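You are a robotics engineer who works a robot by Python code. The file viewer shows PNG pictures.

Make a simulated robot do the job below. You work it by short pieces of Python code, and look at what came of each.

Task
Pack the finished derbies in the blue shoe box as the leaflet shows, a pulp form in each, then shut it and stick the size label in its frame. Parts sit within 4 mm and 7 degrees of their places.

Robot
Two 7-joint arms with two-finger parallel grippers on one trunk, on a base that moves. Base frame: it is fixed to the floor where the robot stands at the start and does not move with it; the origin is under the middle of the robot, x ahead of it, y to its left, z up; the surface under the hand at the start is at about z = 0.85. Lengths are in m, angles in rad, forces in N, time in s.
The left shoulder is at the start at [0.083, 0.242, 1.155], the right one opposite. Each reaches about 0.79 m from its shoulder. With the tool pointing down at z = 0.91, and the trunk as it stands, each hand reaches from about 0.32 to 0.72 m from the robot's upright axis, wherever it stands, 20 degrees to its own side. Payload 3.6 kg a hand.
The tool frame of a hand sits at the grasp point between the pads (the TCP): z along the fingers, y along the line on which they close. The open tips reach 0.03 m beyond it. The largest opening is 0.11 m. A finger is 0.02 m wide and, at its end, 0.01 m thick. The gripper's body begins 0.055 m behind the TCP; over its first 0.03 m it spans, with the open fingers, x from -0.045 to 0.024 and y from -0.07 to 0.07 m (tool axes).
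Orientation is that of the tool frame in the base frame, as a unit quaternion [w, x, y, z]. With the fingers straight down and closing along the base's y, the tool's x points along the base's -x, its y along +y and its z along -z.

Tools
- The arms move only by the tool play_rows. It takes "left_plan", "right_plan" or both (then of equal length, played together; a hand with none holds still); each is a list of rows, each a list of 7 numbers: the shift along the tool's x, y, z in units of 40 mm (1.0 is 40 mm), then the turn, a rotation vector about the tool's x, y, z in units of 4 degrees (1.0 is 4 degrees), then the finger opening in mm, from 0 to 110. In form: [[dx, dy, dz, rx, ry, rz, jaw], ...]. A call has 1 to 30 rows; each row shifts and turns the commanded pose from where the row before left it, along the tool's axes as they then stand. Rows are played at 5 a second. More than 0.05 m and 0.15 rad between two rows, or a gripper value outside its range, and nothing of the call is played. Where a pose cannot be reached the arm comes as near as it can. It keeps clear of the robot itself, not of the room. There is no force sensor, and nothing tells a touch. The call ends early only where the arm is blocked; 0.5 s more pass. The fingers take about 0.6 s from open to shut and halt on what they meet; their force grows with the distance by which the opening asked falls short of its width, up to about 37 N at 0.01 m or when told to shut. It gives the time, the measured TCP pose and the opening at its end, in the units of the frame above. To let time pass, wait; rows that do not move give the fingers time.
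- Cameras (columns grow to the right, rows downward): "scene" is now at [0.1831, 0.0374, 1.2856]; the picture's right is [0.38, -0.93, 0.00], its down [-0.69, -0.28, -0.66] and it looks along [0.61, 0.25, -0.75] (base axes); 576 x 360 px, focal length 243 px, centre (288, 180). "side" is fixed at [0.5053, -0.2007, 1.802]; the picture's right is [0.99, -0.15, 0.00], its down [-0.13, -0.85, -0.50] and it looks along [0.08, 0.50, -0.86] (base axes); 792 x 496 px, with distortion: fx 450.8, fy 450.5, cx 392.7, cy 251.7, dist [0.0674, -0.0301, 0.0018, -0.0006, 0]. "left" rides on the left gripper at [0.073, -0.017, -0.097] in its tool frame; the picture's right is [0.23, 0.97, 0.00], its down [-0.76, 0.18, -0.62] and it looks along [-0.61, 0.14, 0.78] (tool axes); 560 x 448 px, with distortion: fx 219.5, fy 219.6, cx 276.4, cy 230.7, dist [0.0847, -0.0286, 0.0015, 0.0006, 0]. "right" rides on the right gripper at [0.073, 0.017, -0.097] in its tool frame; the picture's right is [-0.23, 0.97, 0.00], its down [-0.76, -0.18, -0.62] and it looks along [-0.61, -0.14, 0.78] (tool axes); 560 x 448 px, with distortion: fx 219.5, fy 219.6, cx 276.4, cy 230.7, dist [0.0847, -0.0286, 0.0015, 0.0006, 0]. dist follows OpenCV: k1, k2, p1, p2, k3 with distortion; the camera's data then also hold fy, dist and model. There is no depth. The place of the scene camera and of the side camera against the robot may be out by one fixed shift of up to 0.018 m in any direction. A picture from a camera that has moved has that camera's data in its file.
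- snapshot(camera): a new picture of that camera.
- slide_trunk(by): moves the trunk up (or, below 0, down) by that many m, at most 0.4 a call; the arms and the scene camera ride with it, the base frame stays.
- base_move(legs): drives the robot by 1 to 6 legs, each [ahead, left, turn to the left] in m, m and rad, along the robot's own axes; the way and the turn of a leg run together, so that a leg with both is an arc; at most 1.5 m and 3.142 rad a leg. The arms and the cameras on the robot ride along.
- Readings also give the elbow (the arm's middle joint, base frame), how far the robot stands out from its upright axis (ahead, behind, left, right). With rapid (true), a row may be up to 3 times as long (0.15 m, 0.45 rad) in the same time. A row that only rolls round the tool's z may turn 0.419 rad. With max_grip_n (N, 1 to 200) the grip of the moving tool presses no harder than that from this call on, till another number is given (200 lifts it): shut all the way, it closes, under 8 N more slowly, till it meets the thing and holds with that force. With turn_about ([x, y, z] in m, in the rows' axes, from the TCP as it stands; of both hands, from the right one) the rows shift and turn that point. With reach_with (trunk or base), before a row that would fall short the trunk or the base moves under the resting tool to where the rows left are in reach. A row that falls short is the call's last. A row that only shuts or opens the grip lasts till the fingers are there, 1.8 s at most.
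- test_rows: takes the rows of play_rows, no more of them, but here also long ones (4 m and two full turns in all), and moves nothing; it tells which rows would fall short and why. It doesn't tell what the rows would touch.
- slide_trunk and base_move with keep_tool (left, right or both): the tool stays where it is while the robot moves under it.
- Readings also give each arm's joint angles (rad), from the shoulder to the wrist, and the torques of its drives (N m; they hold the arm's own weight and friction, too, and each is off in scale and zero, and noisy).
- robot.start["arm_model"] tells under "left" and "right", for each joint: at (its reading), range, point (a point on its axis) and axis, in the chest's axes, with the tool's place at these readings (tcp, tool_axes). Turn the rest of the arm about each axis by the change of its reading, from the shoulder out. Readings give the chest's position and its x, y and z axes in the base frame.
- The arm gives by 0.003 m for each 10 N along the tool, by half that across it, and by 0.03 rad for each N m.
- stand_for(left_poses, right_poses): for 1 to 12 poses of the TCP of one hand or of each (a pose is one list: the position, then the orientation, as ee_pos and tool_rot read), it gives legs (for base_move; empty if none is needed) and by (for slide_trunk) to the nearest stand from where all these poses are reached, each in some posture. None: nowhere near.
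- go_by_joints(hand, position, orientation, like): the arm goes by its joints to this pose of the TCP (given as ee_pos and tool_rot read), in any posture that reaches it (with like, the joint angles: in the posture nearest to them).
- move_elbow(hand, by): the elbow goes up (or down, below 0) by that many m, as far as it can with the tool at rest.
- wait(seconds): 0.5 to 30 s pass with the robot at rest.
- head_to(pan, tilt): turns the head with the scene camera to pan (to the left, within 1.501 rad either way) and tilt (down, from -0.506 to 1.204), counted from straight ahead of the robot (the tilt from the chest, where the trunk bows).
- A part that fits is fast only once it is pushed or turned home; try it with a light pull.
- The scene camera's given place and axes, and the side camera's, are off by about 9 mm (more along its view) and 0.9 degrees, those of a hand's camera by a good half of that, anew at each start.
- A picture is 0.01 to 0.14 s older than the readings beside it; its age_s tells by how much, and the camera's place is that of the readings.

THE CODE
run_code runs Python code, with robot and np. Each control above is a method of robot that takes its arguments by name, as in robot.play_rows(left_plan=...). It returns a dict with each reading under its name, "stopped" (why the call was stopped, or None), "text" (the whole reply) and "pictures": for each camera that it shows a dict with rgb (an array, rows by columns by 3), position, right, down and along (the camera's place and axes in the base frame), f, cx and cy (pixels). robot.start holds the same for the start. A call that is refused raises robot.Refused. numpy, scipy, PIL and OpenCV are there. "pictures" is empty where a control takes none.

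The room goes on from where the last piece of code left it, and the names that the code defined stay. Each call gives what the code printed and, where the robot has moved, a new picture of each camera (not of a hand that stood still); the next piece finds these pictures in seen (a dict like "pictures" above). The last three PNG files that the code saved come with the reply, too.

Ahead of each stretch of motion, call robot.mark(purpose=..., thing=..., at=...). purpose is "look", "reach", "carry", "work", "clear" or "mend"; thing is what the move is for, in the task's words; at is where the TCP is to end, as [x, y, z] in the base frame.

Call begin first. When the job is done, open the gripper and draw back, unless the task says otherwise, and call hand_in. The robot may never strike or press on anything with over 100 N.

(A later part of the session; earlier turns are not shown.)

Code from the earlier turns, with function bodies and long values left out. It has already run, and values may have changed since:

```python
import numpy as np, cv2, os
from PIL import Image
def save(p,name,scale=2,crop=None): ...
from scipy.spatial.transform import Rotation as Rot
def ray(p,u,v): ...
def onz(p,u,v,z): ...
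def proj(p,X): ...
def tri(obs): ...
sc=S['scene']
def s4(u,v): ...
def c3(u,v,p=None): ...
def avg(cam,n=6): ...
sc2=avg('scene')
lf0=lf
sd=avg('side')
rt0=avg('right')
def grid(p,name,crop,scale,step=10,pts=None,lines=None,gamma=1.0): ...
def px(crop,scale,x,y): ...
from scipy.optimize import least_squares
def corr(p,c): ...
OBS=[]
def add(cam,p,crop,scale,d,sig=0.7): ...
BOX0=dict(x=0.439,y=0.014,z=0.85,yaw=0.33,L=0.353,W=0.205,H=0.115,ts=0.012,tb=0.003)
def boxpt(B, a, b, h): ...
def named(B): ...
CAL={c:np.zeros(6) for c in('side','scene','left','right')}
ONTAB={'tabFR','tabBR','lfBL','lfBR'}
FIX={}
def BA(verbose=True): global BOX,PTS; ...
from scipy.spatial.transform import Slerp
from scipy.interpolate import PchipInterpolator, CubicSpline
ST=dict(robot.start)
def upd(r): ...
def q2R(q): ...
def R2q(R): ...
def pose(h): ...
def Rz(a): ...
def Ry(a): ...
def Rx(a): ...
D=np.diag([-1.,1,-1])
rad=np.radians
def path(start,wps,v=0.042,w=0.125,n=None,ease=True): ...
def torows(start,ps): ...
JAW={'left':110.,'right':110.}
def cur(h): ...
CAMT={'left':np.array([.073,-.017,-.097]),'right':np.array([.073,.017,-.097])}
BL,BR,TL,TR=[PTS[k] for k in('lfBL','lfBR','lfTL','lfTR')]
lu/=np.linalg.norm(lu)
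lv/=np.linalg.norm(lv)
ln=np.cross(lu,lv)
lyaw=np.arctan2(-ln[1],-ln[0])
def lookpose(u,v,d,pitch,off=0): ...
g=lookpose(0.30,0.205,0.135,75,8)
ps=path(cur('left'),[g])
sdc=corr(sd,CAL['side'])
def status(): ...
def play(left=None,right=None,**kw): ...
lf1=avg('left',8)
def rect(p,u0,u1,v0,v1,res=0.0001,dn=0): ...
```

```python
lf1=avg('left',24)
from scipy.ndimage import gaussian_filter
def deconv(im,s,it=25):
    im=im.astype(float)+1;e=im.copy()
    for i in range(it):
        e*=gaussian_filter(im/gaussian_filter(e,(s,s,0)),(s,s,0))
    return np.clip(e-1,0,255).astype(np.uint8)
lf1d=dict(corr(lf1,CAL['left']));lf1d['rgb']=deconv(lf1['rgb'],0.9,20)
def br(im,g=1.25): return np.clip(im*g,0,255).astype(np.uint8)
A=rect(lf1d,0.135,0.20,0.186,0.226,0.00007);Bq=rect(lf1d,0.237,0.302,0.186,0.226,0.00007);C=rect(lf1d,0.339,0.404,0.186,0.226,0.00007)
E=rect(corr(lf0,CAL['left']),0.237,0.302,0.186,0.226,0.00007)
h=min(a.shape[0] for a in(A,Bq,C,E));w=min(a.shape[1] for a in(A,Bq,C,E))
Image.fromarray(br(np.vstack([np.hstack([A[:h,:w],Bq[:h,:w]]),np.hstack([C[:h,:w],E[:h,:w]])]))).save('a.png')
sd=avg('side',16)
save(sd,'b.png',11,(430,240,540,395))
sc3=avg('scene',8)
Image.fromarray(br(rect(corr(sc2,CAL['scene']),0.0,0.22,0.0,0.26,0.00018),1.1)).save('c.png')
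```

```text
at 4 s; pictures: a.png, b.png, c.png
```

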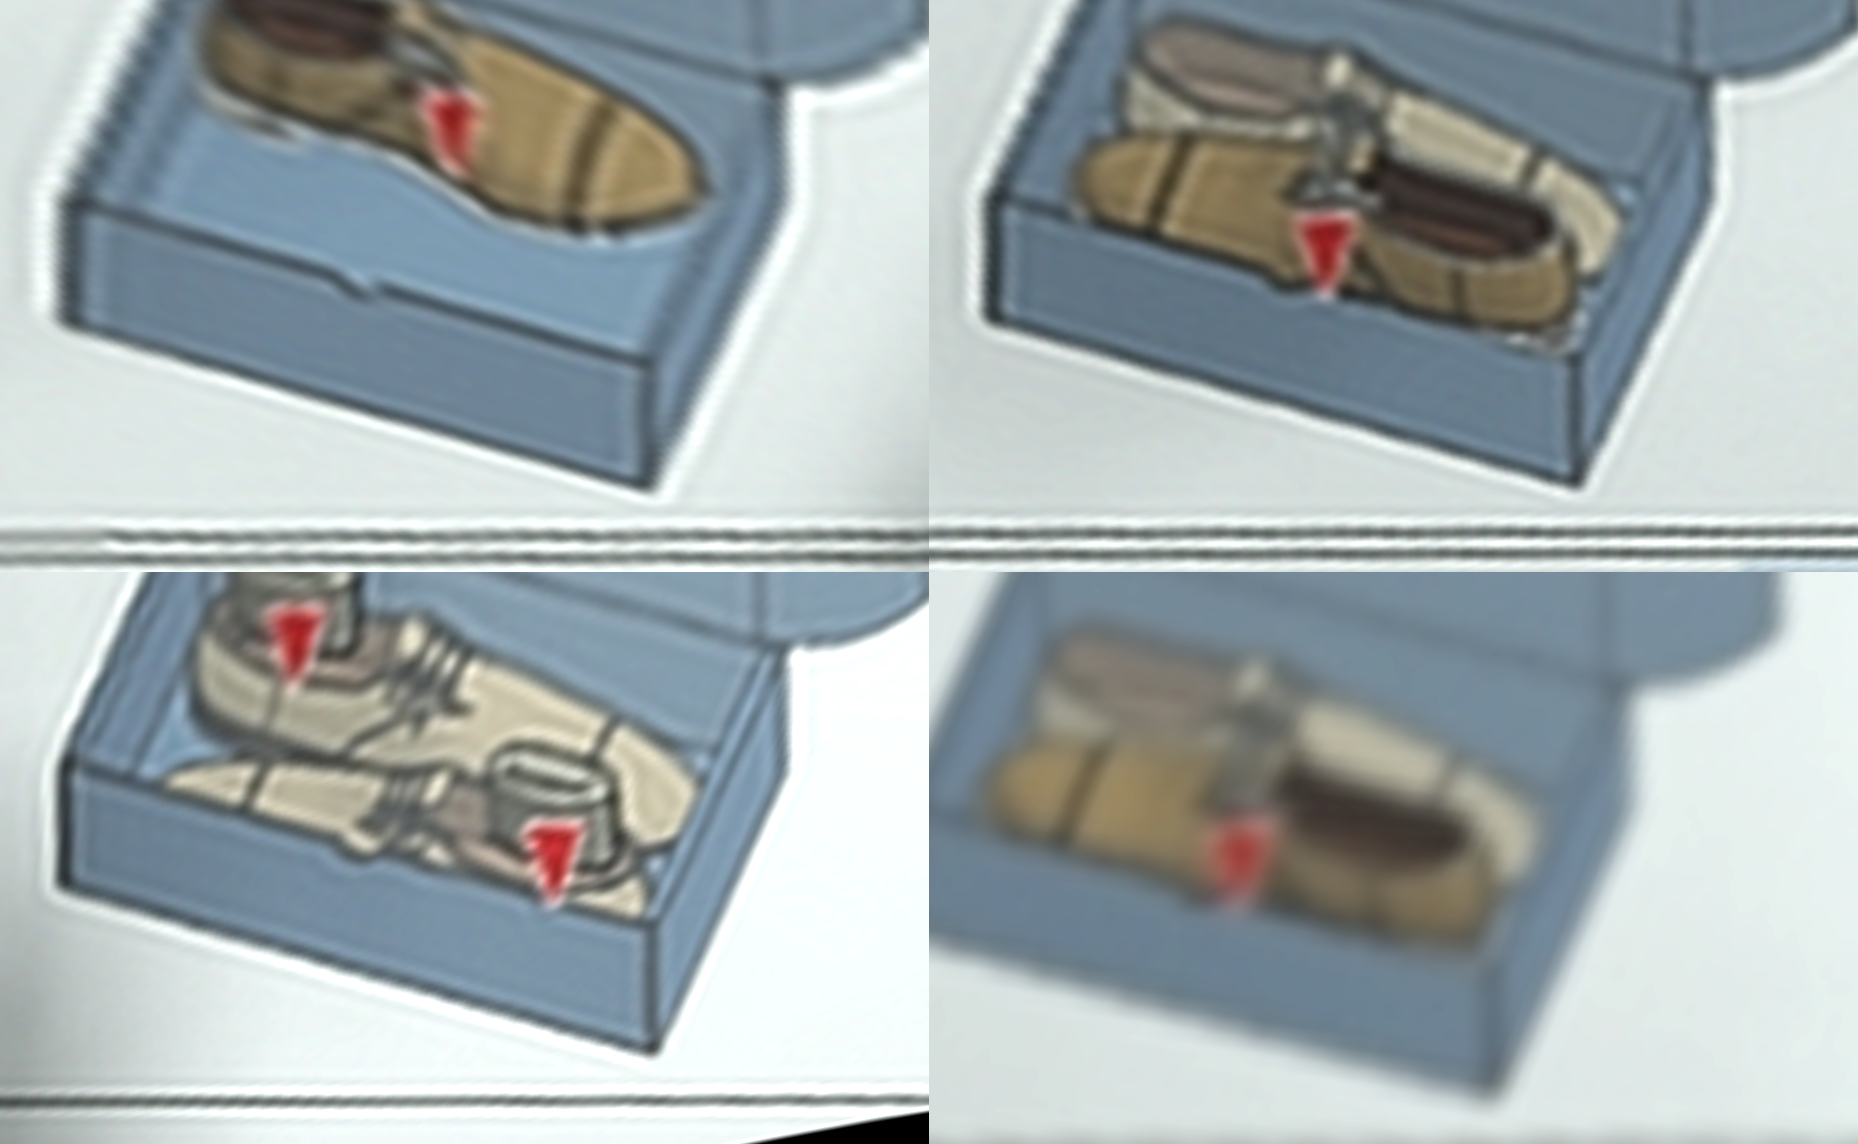

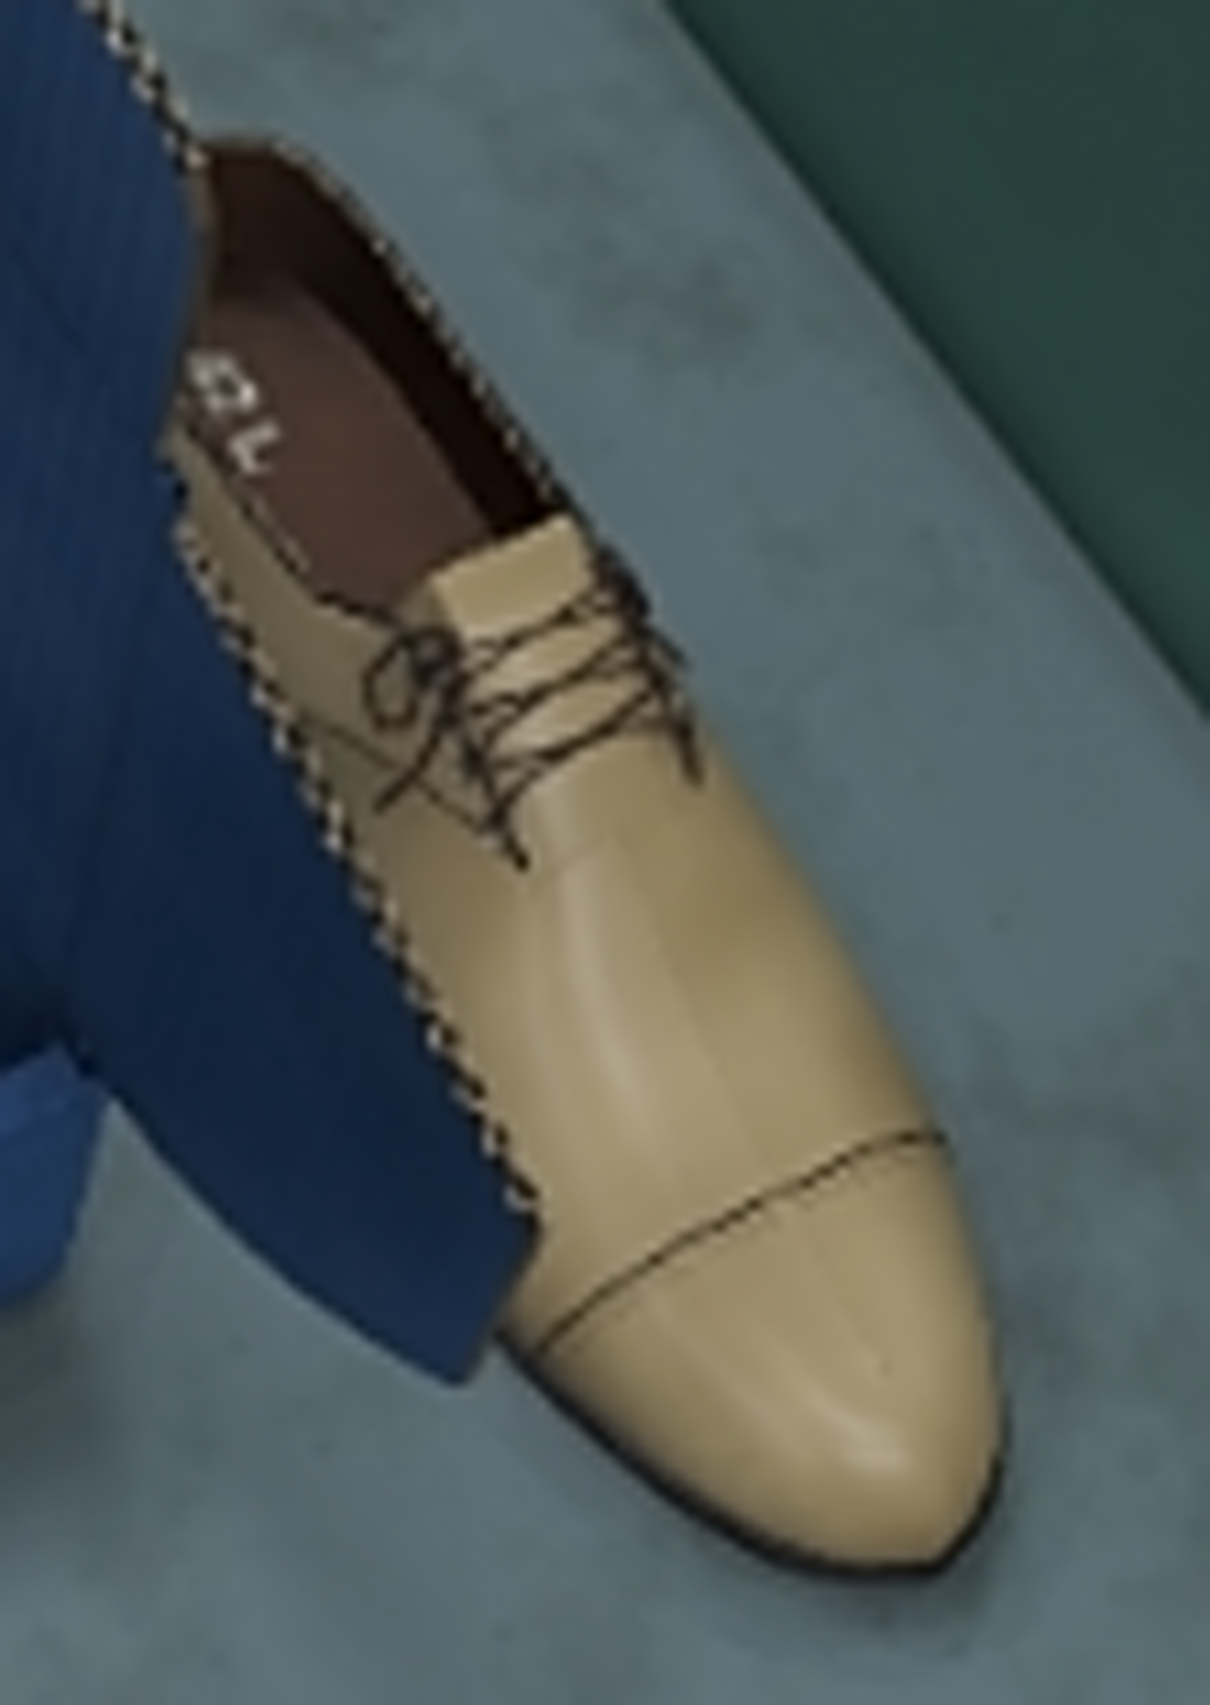

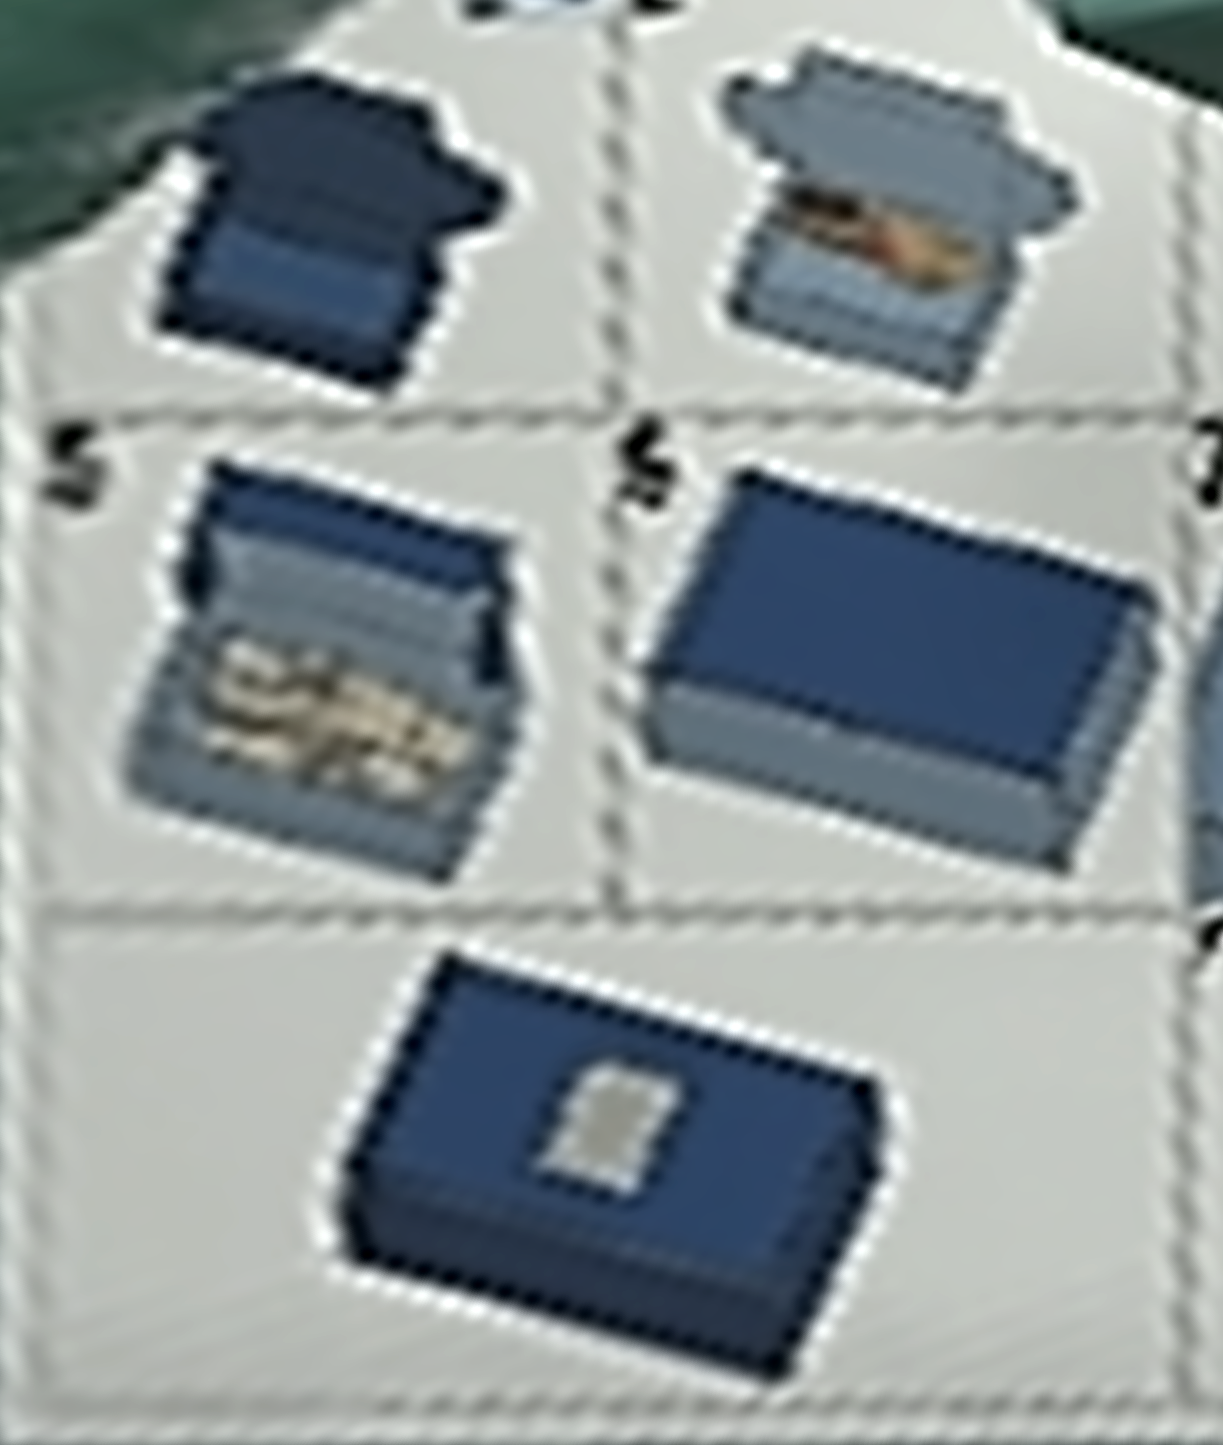

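```python
AM=robot.start['arm_model']
def chest():
    return np.array(ST['chest position']),Rot.from_matrix(np.array(ST['chest axes']).T).as_matrix()
_AM={h:dict(at=np.array(m['at']),pt=np.array(m['point']),ax=np.array(m['axis'])/np.linalg.norm(m['axis'],axis=1)[:,None],tcp=np.array(m['tcp']),R=Rot.from_matrix(np.array(m['tool_axes']).T).as_matrix(),rg=np.array(m['range'])) for h,m in AM.items()}
def rod(a,t):
    K=np.array([[0,-a[2],a[1]],[a[2],0,-a[0]],[-a[1],a[0],0]]);return np.eye(3)+np.sin(t)*K+(1-np.cos(t))*K@K
def fk(h,q,ch=None):
    m=_AM[h];t,R=ch or chest();P=[];A=[]
    for i in range(7):
        P.append(R@m['pt'][i]+t);A.append(R@m['ax'][i])
        Ri=rod(m['ax'][i],q[i]-m['at'][i]);t=t+R@(m['pt'][i]-Ri@m['pt'][i]);R=R@Ri
    return R@m['tcp']+t,R@m['R'],np.array(P),np.array(A)
def jac(p,P,A): return np.vstack([np.cross(A,p-P).T,A.T])
def ik(h,p,R,q0,ch=None,it=60,lim=0.03):
    q=np.array(q0,float);rg=_AM[h]['rg']
    for i in range(it):
        x,X,P,A=fk(h,q,ch);e=np.r_[p-x,0.3*Rot.from_matrix(R@X.T).as_rotvec()]
        if np.linalg.norm(e)<2e-4: break
        J=jac(x,P,A);J[3:]*=.3
        for k in range(3):
            dq=J.T@np.linalg.solve(J@J.T+4e-4*np.eye(6),e)
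            bad=((q+dq<rg[:,0]+lim)&(dq<0)|(q+dq>rg[:,1]-lim)&(dq>0))
            if not bad.any(): break
            J[:,bad]=0
        q=np.clip(q+dq*min(1,.3/max(np.abs(dq).max(),1e-9)),rg[:,0]+lim,rg[:,1]-lim)
    return q,np.linalg.norm(e)
x,X,P,A=fk('left',ST['left_joint angles']);print(x,ST['left_ee_pos'],P[3],np.degrees(Rot.from_matrix(X@pose('left')[1].T).magnitude()))
q=robot.start['left_joint angles']
for p,R,j in ps: q,e=ik('left',p,R,q)
print(q,e)
for h in('left','right'):
    x,X,P,A=fk(h,np.zeros(7),(np.zeros(3),np.eye(3)));print(h,x,'\n',X,'\n',np.c_[P,A])
RB=Rz(BOX['yaw']);OB=np.array([BOX['x'],BOX['y'],BOX['z']])
def toB(X): return (np.array(X)-OB)@RB
def frB(a,b,h): return OB+RB@np.array([a,b,h])
z0=BOX['z'];sdc=corr(sd,CAL['side'])
for n,(x,y,h) in dict(toe=(945,1570,.015),tongue=(500,545,.10),heel=(215,140,.09),frontwall=(300,570,.08),backwall=(540,480,.08)).items(): print('L',n,toB(onz(sdc,*px((430,240),11,x,y),z0+h)))
for n,(x,y,h) in dict(tongueR=(652,310,.10),heelR=(560,197,.09),form2=(467,101,.063),wingRtip=(1093,1262,.29),wingRtip2=(1058,1328,.23),tuckR=(943,785,.40)).items(): print(n,toB(onz(sdc,*px((260,100),5,x,y),z0+h)))
for n,(x,y,h) in dict(lab1=(832,355,.07),lab2=(885,516,.07),lab3=(1236,443,.07),lab4=(1174,288,.07),dispFR=(1030,716,0),dispBR=(1340,652,0),dispFRt=(1003,535,.07)).items(): print(n,toB(onz(sdc,*px((220,30),9,x,y),z0+h)))
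for k in PTS: print(k,toB(PTS[k]),end='; ')
print('\nrobot',toB([0,0,0]),'table FL',toB(onz(sdc,190,123,z0)),'tab2',toB(onz(sdc,608,398,z0)))
print('base front',[onz(corr(rt0,CAL['right']),u,v,z) for u,v,z in[(220,31,.2),(300,5,.2),(210,36,.08),(180,12,.2)]],[onz(sdc,287,450,.2)])
```

```text
[0.372  0.5595 1.0861] [0.3725, 0.561, 1.0869] [-0.0829  0.5022  1.1071] 0.22333740368210658
[ 1.984   2.2452 -1.7634  2.3912  0.6776 -0.7887  1.2458] 3.903724072733238e-05
left [ 0.0199  0.2417 -0.7897] 
 [[-1.     -0.0001  0.0005]
 [-0.0001  1.      0.0001]
 [-0.0005  0.0001 -1.    ]] 
 [[ 0.0194  0.1734  0.0002  0.     -1.     -0.0002]
 [ 0.0194  0.2415  0.0002  1.     -0.      0.0006]
 [ 0.0195  0.2415 -0.0934 -0.0006 -0.0002  1.    ]
 [ 0.0488  0.2416 -0.3117 -0.     -1.     -0.0002]
 [ 0.0196  0.2416 -0.4039 -0.0005 -0.0002  1.    ]
 [ 0.0197  0.2416 -0.5997 -0.0002 -0.866   0.5001]
 [ 0.0198  0.2416 -0.6546 -0.0005 -0.0001  1.    ]]
right [ 0.0196 -0.2417 -0.7898] 
 [[-1.      0.      0.0003]
 [ 0.      1.      0.0003]
 [-0.0003  0.0003 -1.    ]] 
 [[ 0.0194 -0.1739  0.0002  0.     -1.     -0.0002]
 [ 0.0193 -0.2419  0.0002 -1.      0.0001 -0.0005]
 [ 0.0194 -0.2419 -0.0934  0.0004  0.0004 -1.    ]
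 [ 0.0486 -0.2418 -0.3118  0.0001 -1.     -0.0003]
 [ 0.0194 -0.2419 -0.4039  0.0004  0.0003 -1.    ]
 [ 0.0195 -0.2418 -0.5997  0.0002 -0.8658 -0.5005]
 [ 0.0195 -0.2417 -0.6548  0.0003  0.0003 -1.    ]]
L toe [ 0.332  -0.1287  0.015 ]
L tongue [0.3419 0.06   0.1   ]
L heel [0.3449 0.1661 0.09  ]
L frontwall [0.3125 0.0801 0.08  ]
L backwall [0.3646 0.0745 0.08  ]
tongueR [0.348  0.4536 0.1   ]
heelR [0.3455 0.5513 0.09  ]
form2 [0.343  0.6623 0.063 ]
wingRtip [ 0.2123 -0.0913  0.29  ]
wingRtip2 [ 0.2091 -0.0931  0.23  ]
tuckR [0.217  0.0249 0.4   ]
lab1 [0.3229 0.8967 0.07  ]
lab2 [0.3077 0.819  0.07  ]
lab3 [0.4214 0.7978 0.07  ]
lab4 [0.4361 0.8746 0.07  ]
dispFR [0.336  0.7898 0.    ]
dispBR [0.4405 0.7686 0.    ]
dispFRt [0.3373 0.7938 0.07  ]
form1 [ 0.0066 -0.0748  0.0648]; g3 [0.1276 0.6149 0.1604]; g4 [0.1452 0.4094 0.1633]; g7 [0.0795 0.6042 0.0882]; gb [0.0364 0.6    0.0141]; gr [0.1    0.4045 0.0842]; lfBL [0.0172 0.8187 0.    ]; lfBR [0.0534 0.3916 0.    ]; lfTL [0.1679 0.8233 0.2662]; lfTR [0.2064 0.4037 0.2662]; lidL [0.2127 0.3424 0.3269]; tabBR [ 0.4862 -0.1973  0.    ]; tabFR [-0.063  -0.1902  0.    ]; wingL [0.2143 0.4363 0.2863]; FLt [-0.      0.3583  0.115 ]; FRt [0.    0.    0.115]; FRb [0. 0. 0.]; FLb [-0.      0.3583  0.    ]; BRt [ 0.2162 -0.      0.115 ]; BRb [ 0.2162 -0.      0.    ]; BLt [0.2162 0.3583 0.115 ]; BLb [0.2162 0.3583 0.    ]; BLf [0.2132 0.3469 0.003 ]; BRf [0.2132 0.0114 0.003 ]; FLf [0.003  0.3469 0.003 ]; FRf [0.003  0.0114 0.003 ]; 
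robot [-0.4235  0.1337 -0.8457] table FL [-0.0562  0.9293  0.    ] tab2 [ 0.4853 -0.2396  0.    ]
base front [array([ 0.1864, -0.121 ,  0.2   ]), array([0.1873, 0.1514, 0.2   ]), array([ 0.1813, -0.1835,  0.08  ]), array([ 0.117 , -0.2295,  0.2   ])] [array([0.2027, 0.0412, 0.2   ])]
at 4 s; pictures: none, as the robot has not moved
```

```python
def boxlines(lo,hi,p=np.zeros(3),R=np.eye(3)):
    c=lambda i,j,k:p+R@np.array([(lo,hi)[i][0],(lo,hi)[j][1],(lo,hi)[k][2]])
    L=[[c(0,0,k),c(1,0,k),c(1,1,k),c(0,1,k),c(0,0,k)] for k in(0,1)]
    return L+[[c(i,j,0),c(i,j,1)] for i in(0,1) for j in(0,1)]
def griplines(p,R,o,h):
    L=boxlines((-.024,-.07,-.085),(.024,.07,-.055),p,R)+boxlines((-.028,-.07,-.125),(.028,.07,-.085),p,R)+boxlines((-.06,-.025,-.13),(-.028,.025,-.075),p,R)
    for s in(-1,1): L+=boxlines((-.01,s*o/2,-.055),(.01,s*(o/2+.01),.03),p,R)
    return L
pr,Rr=np.array(robot.start['right_ee_pos']),q2R(robot.start['right_tool_rot'])
pl_,Rl=np.array(robot.start['left_ee_pos']),q2R(robot.start['left_tool_rot'])
grid(corr(sc,CAL['scene']),'a.png',(0,0,576,260),3,0,lines=griplines(pr,Rr,.11,'right')+griplines(pl_,Rl,.11,'left'),gamma=.7)
grid(sdc,'b.png',(130,80,330,210),8,0,lines=griplines(*pose('left'),.11,'left'),gamma=.7)
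grid(corr(lf1,CAL['left']),'c.png',(0,120,560,448),3,0,lines=griplines(*pose('left'),.11,'left'),gamma=.6)
```

```text
at 4 s; pictures: a.png, b.png, c.png
```

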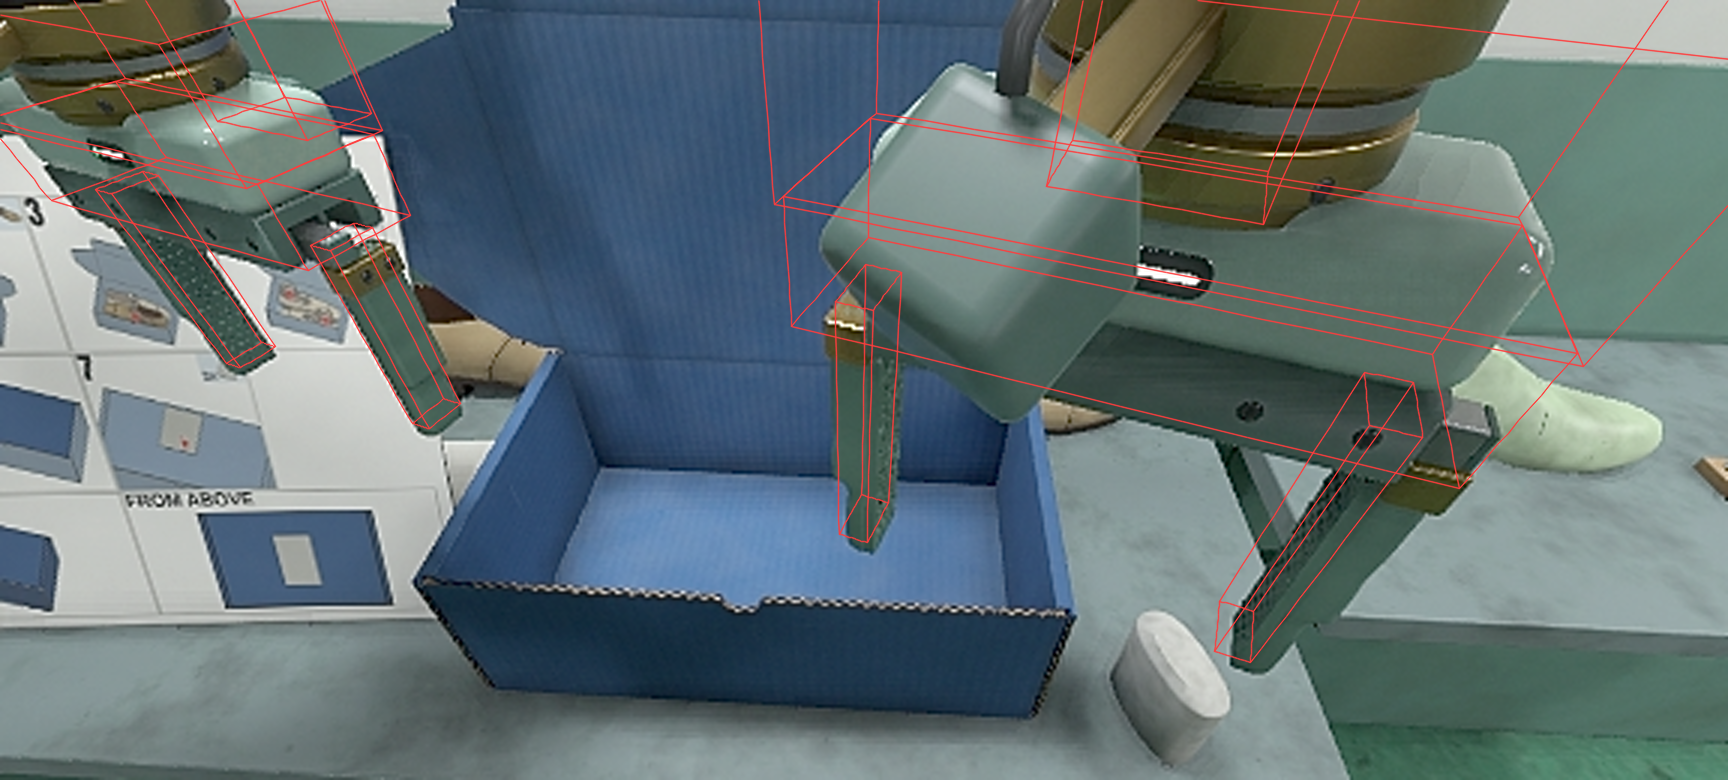

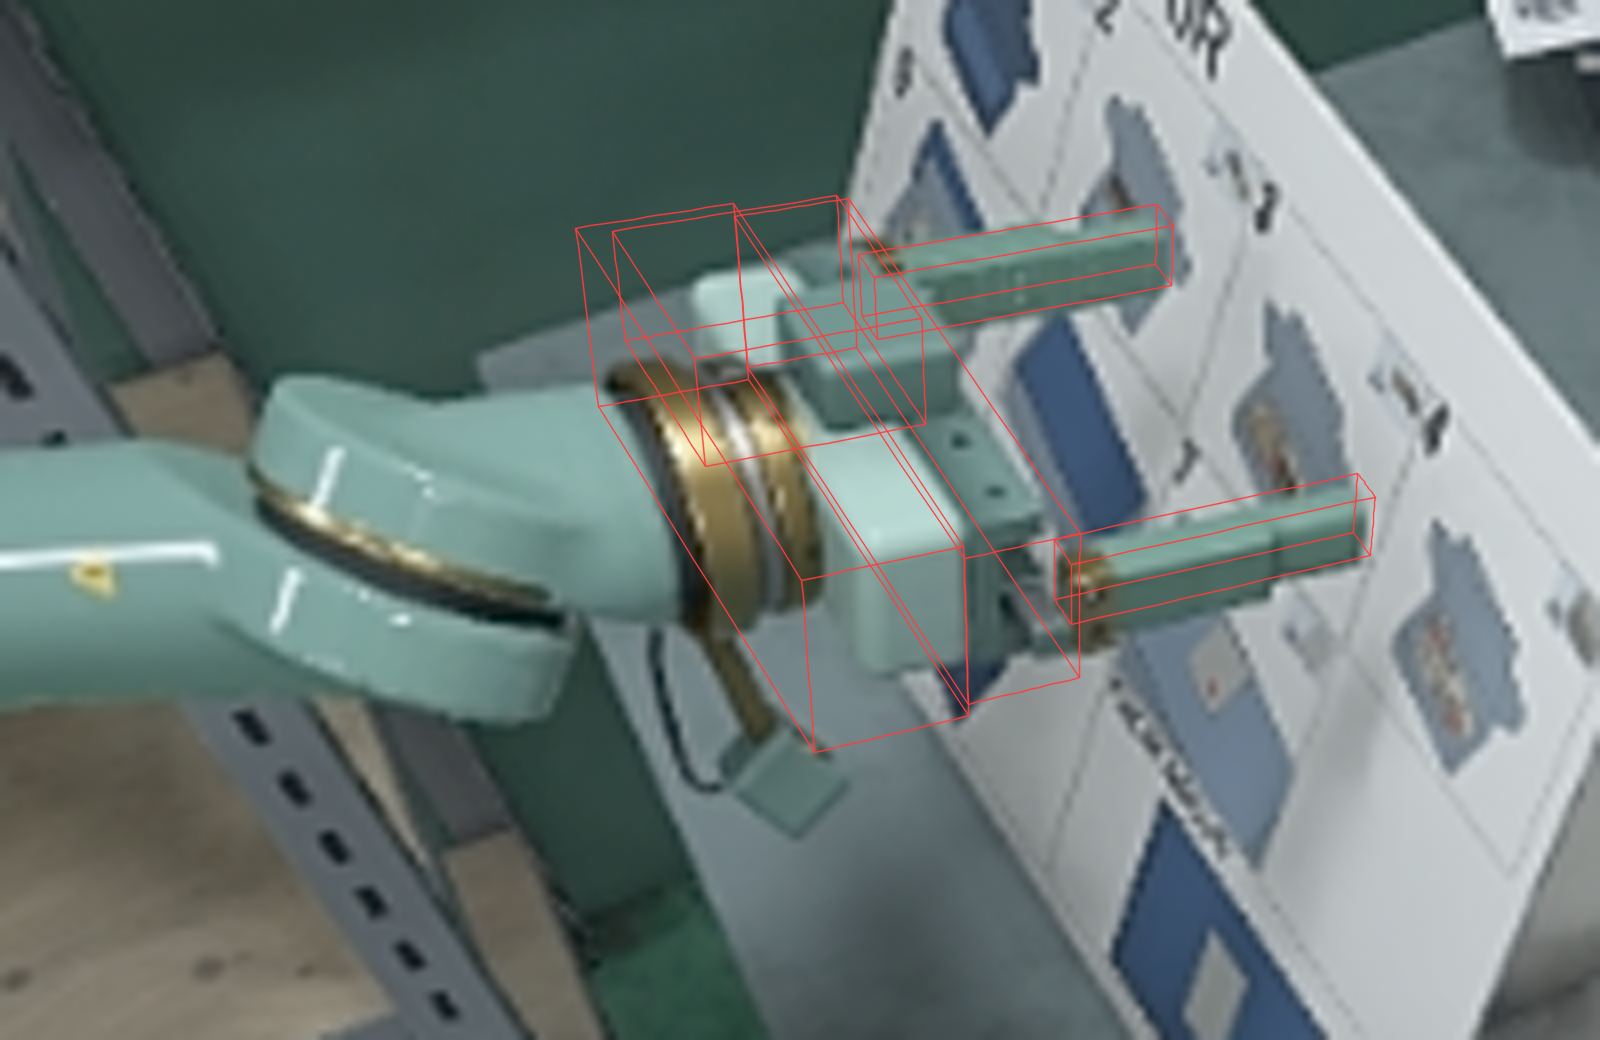

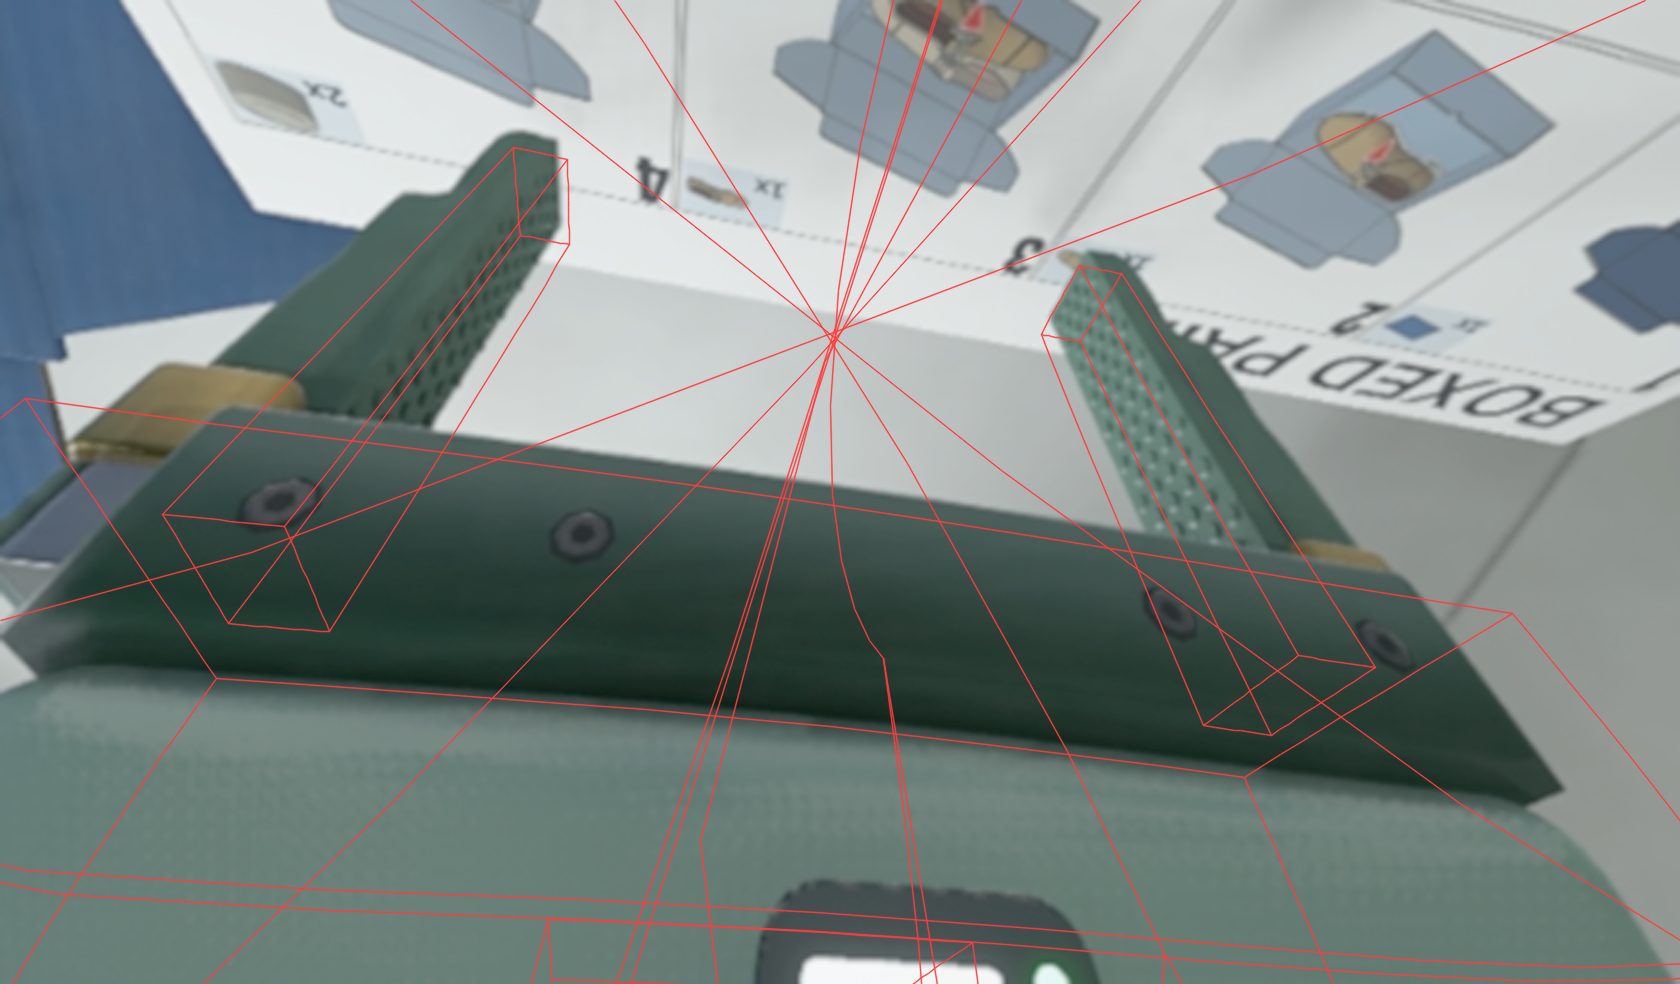

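```python
def addtips(cam,pic,crop,scale,p,R,o,d,tag,sig=1.0):
    for (sx,sy),xy in d.items():
        k=f'tip{tag}{sx}{sy}';FIX[k]=p+R@np.array([.01*sx,sy*o/2,.03]) if sx else p+R@np.array([0,sy*(o/2+.005),.03])
        OBS.append((cam,pic,k,*px(crop,scale,*xy),sig))
addtips('left',lf1,(0,120),3,*pose('left'),.11,{(1,-1):(557,139),(-1,-1):(560,224),(1,1):(1087,251),(-1,1):(1051,316)},'l1')
addtips('right',rt0,(160,0),4,pr,Rr,.11,{(1,1):(801,675),(-1,1):(799,783),(1,-1):(140,820),(-1,-1):(185,906)},'r0')
addtips('side',sd,(130,80),8,*pose('left'),.11,{(0,1):(1180,250),(0,-1):(1358,522)},'l1',1.0)
addtips('scene',sc,(0,0),3,pr,Rr,.11,{(0,1):(868,535),(0,-1):(1252,645)},'r0',3.0)
add('left',lf1,(0,120),3,dict(lfTR=(254,211),lfTL=(1562,445)),1.0)
add('left',lf1,(0,0),1,dict(g3=(419,107)),1.0)
BA()
RB=Rz(BOX['yaw']);OB=np.array([BOX['x'],BOX['y'],BOX['z']])
def mkbox(lo,hi,R=np.eye(3),o=np.zeros(3)):
    lo,hi=np.array(lo,float),np.array(hi,float);return (o+R@((lo+hi)/2),R,(hi-lo)/2)
def setobs():
    global OBST
    BLb,TRb=toB(PTS['lfBL']),toB(PTS['lfTR']);Rl_=RB.T@np.c_[lu,lv,ln]
    OBST=dict(lid=mkbox((.212,.012,.115),(.218,.346,.41)),wingR=mkbox((.211,-.094,.115),(.217,.012,.31)),wingL=mkbox((.211,.346,.115),(.217,.442,.31)),
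      wF=mkbox((0,0,0),(.003,.358,.115)),wB=mkbox((.213,0,0),(.216,.358,.115)),wR=mkbox((0,0,0),(.216,.012,.115)),wL=mkbox((0,.346,0),(.216,.358,.115)),
      leaf=mkbox((0,0,-.004),(.432,.308,.002),Rl_,BLb),leafbase=mkbox((.03,.40,0),(.215,.82,.06)),
      table=mkbox((-.063,-.195,-.03),(.49,.93,0)),table2=mkbox((.08,-1.2,-.03),(.49,-.24,0)),wall=mkbox((.495,-2,-1),(.7,2,2)),
      disp=mkbox((.335,.77,0),(.46,.90,.07)),last=mkbox((.2,-.7,0),(.42,-.33,.12)),shelf=mkbox((-1.2,.97,-.85),(-.18,1.4,1.2)))
setobs()
def sdist(X,ob):
    c,R,e=ob;d=np.abs((X-c)@R)-e
    return np.linalg.norm(np.maximum(d,0),axis=1)+np.minimum(d.max(1),0)
def gpts(h,o):
    G=[]
    for s in(-1,1):
        for z in np.arange(-.05,.027,.015):
            t=.005 if z>0 else .0075
            for x in(-.005,.005): G.append((x,s*(o/2+t),z,t))
    for y in np.linspace(-.04,.04,7):
        for x in(-.008,.008):
            for z in(-.072,-.09): G.append((x,y,z,.017))
    for y in(-.012,.012):
        for z in(-.07,-.087): G.append((-.034,y,z,.013))
    cy=CAMT[h][1]
    G+=[(.082,cy*1.1,-.107,.024),(.055,cy*.7,-.125,.012),(.07,cy,-.145,.012),(0,0,-.125,.04),(0,0,-.155,.04)]
    return np.array(G)
def spheres(h,q,o,ch=None):
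    x,X,P,A=fk(h,q,ch);G=gpts(h,o)
    C=[x+G[:,:3]@X.T,np.linspace(P[1],P[3],9),np.linspace(P[3],P[5],12)[1:-1],P[5:6]]
    r=np.r_[G[:,3],np.linspace(.07,.055,9),np.linspace(.05,.04,10),.056]
    return toB(np.vstack(C)),r,len(G)
def clear(h,q,o=.04,ch=None,skip=(),part=None):
    C,r,n=spheres(h,q,o,ch)
    if part=='arm': C,r=C[n-2:],r[n-2:]
    d={k:(sdist(C,ob)-r) for k,ob in OBST.items() if k not in skip}
    k=min(d,key=lambda k:d[k].min());return d[k].min(),k,int(d[k].argmin())
ST0=dict(ST)
def chest_at(a,b,hd,dz):
    c,R=chest();bx,by,bh=ST['robot x, y, heading'];Rr_=Rz(BOX['yaw']+hd-bh)
    o=frB(a,b,0);o[2]=0
    return o+Rr_@(c-[bx,by,0])+[0,0,dz],Rr_@R
def TB(yaw=0,pitch=0,roll=0):
    """tool orientation; yaw deg about z from the default (camera toward -a); pitch>0: fingers swing away from the camera side; roll about tool x"""
    return RB@Rz(rad(yaw))@Ry(-rad(pitch))@Rx(rad(roll))@D
rng=np.random.default_rng(0)
def sols(h,p,R,ch=None,n=25,o=.04,skip=()):
    out=[];rg=_AM[h]['rg']
    for i in range(n):
        q,e=ik(h,p,R,rng.uniform(rg[:,0],rg[:,1]),ch,40,.08)
        if e<1e-3: out.append((clear(h,q,o,ch,skip,'arm'),q))
    return sorted(out,key=lambda a:-a[0][0])
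import time;t0=time.time()
for st in[(-.30,-.05,20),(-.30,-.15,30),(-.28,-.2,45),(-.30,0,0)]:
  for dz in(.1,.2,.3):
    for pit in(0,20):
        ch=chest_at(st[0],st[1],rad(st[2]),dz)
        s=sols('right',frB(.312,.095,.07),TB(90,pit),ch,10)
        print(st,dz,pit,len(s),(np.round(s[0][0][0],3),s[0][0][1],s[0][1].round(2)) if s else None)
print(time.time()-t0)
```

```text
{'x': 0.4463, 'y': 0.013, 'z': 0.8455, 'yaw': 0.3323, 'L': 0.3593, 'W': 0.2172, 'H': 0.1153, 'ts': 0.0112, 'tb': 0.0031}
side [ 0.0069 -0.0133 -0.0048 -0.0038  0.003  -0.0006]
scene [ 0.0044  0.0023  0.0086  0.0038  0.0124 -0.0084]
left [-0.0001  0.0008  0.004   0.0076  0.0051  0.0059]
right [-0.0019  0.0004 -0.0049 -0.0054  0.0044  0.0021]
form1 [ 0.4775 -0.056   0.9098]
g3 [0.3646 0.6259 1.014 ]
g4 [0.4485 0.4466 1.0115]
g7 [0.3249 0.6118 0.9344]
gb [0.2851 0.5945 0.8596]
gr [0.4082 0.428  0.9317]
lfBL [0.1947 0.7976 0.8455]
lfBR [0.3691 0.4018 0.8455]
lfTL [0.3341 0.8432 1.1151]
lfTR [0.5081 0.4609 1.1152]
lidL [0.5343 0.4056 1.175 ]
tabBR [ 0.9731 -0.0133  0.8455]
tabFR [ 0.4487 -0.1884  0.8455]
wingL [0.505  0.4939 1.1346]
rms 0.7598582196929473
   side wingL [1.3718 1.8466]
   left tipl1-11 [-2.5726  1.3726]
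   side tipl101 [-2.1055  0.1039]
   scene tipr00-1 [-5.7671 -2.6867]
(-0.3, -0.05, 20) 0.1 0 1 (np.float64(-0.041), 'wingR', array([ 1.15, -0.24, -0.21,  0.67,  0.72, -2.04, -0.22]))
(-0.3, -0.05, 20) 0.1 20 3 (np.float64(-0.015), 'wingR', array([ 1.83,  0.1 , -2.48,  1.01, -0.77,  0.74,  2.13]))
(-0.3, -0.05, 20) 0.2 0 0 None
(-0.3, -0.05, 20) 0.2 20 0 None
(-0.3, -0.05, 20) 0.3 0 0 None
(-0.3, -0.05, 20) 0.3 20 0 None
(-0.3, -0.15, 30) 0.1 0 0 None
(-0.3, -0.15, 30) 0.1 20 3 (np.float64(-0.018), 'wingR', array([ 1.78,  0.12, -2.43,  0.89, -0.86,  0.78,  2.26]))
(-0.3, -0.15, 30) 0.2 0 0 None
(-0.3, -0.15, 30) 0.2 20 3 (np.float64(-0.04), 'wingR', array([ 1.3 , -0.05, -1.63,  0.22,  2.09, -1.04, -0.63]))
(-0.3, -0.15, 30) 0.3 0 0 None
(-0.3, -0.15, 30) 0.3 20 0 None
(-0.28, -0.2, 45) 0.1 0 4 (np.float64(0.001), 'wingR', array([ 1.74,  0.29, -2.24,  0.92, -1.47,  1.24,  2.52]))
(-0.28, -0.2, 45) 0.1 20 2 (np.float64(0.008), 'wingR', array([ 1.17,  0.56, -1.08,  1.24, -2.4 ,  1.43,  2.49]))
(-0.28, -0.2, 45) 0.2 0 4 (np.float64(-0.014), 'wingR', array([ 1.44,  0.11, -2.23,  0.44,  2.42, -1.19, -0.18]))
(-0.28, -0.2, 45) 0.2 20 4 (np.float64(0.005), 'wingR', array([ 1.38,  0.46, -1.84,  0.94,  1.88, -0.81, -0.13]))
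(-0.28, -0.2, 45) 0.3 0 0 None
(-0.28, -0.2, 45) 0.3 20 0 None
(-0.3, 0, 0) 0.1 0 0 None
(-0.3, 0, 0) 0.1 20 0 None
(-0.3, 0, 0) 0.2 0 0 None
(-0.3, 0, 0) 0.2 20 0 None
(-0.3, 0, 0) 0.3 0 0 None
(-0.3, 0, 0) 0.3 20 0 None
5.84441351890564
at 4 s; pictures: none, as the robot has not moved
```

```python
scc=corr(sc,CAL['scene']);sdc=corr(sd,CAL['side']);z0=BOX['z']
print('table2 front',toB(onz(scc,*c3(1345,612)[1:],z0)),toB(onz(scc,*c3(1725,635)[1:],z0)),'last',toB(onz(scc,*c3(1660,430)[1:],z0+.02)),toB(onz(sdc,575,455,z0+.07)))
print('chest front',[onz(sdc,172,352,z) for z in(.9,1.,1.1)],[onz(sdc,130,320,z) for z in(1.1,1.2)])
grid(sdc,'a.png',(0,200,330,496),5,0,gamma=.7,lines=[[[.2*np.cos(t),.2*np.sin(t),z] for t in np.linspace(-1.6,1.6,20)] for z in(.2,.845)])
from scipy.optimize import minimize
def optstand(h,p,Rf,x0,bounds,o=.04,minax=.26,skip=()):
    rg=_AM[h]['rg']
    def ch(x): return chest_at(*x[7:11])
    def eq(x):
        a,X,P,A=fk(h,x[:7],ch(x));return np.r_[a-p,.3*Rot.from_matrix(Rf(x[11])@X.T).as_rotvec()]
    def ineq(x):
        C,r,n=spheres(h,x[:7],o,ch(x));C,r=C[n-2:],r[n-2:]
        d=[(sdist(C,ob)-r).min()-x[12] for k,ob in OBST.items() if k not in skip]
        ax=np.array([[x[7],x[8],-.01]])
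        return np.r_[d,[sdist(ax,OBST[k])[0]-minax for k in('table','table2')],x[3]-.55]
    res=minimize(lambda x:-x[12],x0,method='SLSQP',bounds=[(a+.15,b-.15) for a,b in rg]+bounds+[(-1,1)],constraints=[dict(type='eq',fun=eq),dict(type='ineq',fun=ineq)],options=dict(maxiter=80))
    return res
for q0,yaw in(([1.74,0.29,-2.24,0.92,-1.47,1.24,2.52],90),([1.38,0.46,-1.84,0.94,1.88,-0.81,-0.13],90),([1.38,0.46,-1.84,0.94,1.88,-0.81,2.6],-90)):
  for pm in(0,20):
    for hm in(30,60):
        sg=1 if yaw>0 else -1
        res=optstand('right',frB(.312,.095,.07),lambda t:TB(yaw,sg*t*57.3),np.r_[q0,-.28,-.25,.5,.1,0,0],[(-.5,0),(-.7,.2),(-.4,rad(hm)),(0,.4),(0,rad(pm)+1e-4)])
        print(yaw,pm,hm,res.success,res.x[:7].round(2),res.x[7:].round(3))
```

```text
table2 front [ 0.1004 -0.2396  0.    ] [ 0.0966 -0.5107  0.    ] last [ 0.309 -0.588  0.02 ] [ 0.3329 -0.2864  0.07  ]
chest front [array([0.1168, 0.1614, 0.9   ]), array([0.1602, 0.1226, 1.    ]), array([0.2037, 0.0838, 1.1   ])] [array([0.1322, 0.1501, 1.1   ]), array([0.1857, 0.102 , 1.2   ])]
90 0 30 True [ 1.81  0.6  -2.21  1.31 -1.66  1.18  2.4 ] [-0.323  0.049  0.524  0.098  0.    -0.005]
90 0 60 True [ 1.87  1.12 -2.27  1.53 -1.79  1.15  2.66] [-0.323 -0.089  1.047  0.108  0.     0.022]
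90 20 30 True [ 1.79  0.4  -2.04  0.72 -1.28  1.33  1.74] [-0.41   0.061  0.379  0.003  0.329 -0.036]
90 20 60 True [ 1.61  1.13 -2.42  1.42 -1.3   0.37  2.56] [-0.323 -0.057  1.047  0.219  0.303  0.031]
90 0 30 True [ 1.81  0.6  -2.21  1.31  2.13 -1.18 -0.1 ] [-0.323  0.049  0.524  0.098  0.    -0.005]
90 0 60 True [ 1.87  1.12 -2.27  1.53  1.98 -1.15  0.15] [-0.323 -0.089  1.047  0.108  0.     0.022]
90 20 30 True [ 1.67  0.62 -1.65  1.3   2.05 -1.31 -0.03] [-0.323 -0.058  0.524  0.     0.349 -0.015]
90 20 60 True [ 1.61  1.13 -2.42  1.42  2.03 -0.37 -0.4 ] [-0.323 -0.057  1.047  0.219  0.303  0.031]
-90 0 30 True [ 1.48  0.58 -1.84  0.69  2.13 -1.34  2.51] [-0.414  0.171  0.466  0.146  0.    -0.036]
-90 0 60 True [ 1.47  0.57 -2.42  0.77  2.48 -0.87  2.85] [-0.323 -0.174  1.047  0.246  0.    -0.017]
-90 20 30 True [ 1.66  0.64 -2.42  1.22  2.38 -0.57  2.42] [-0.323  0.079  0.524  0.199  0.293  0.008]
-90 20 60 True [ 1.61  1.13 -2.42  1.42  2.02 -0.38  2.76] [-0.323 -0.058  1.047  0.217  0.299  0.031]
at 4 s; pictures: a.png
```

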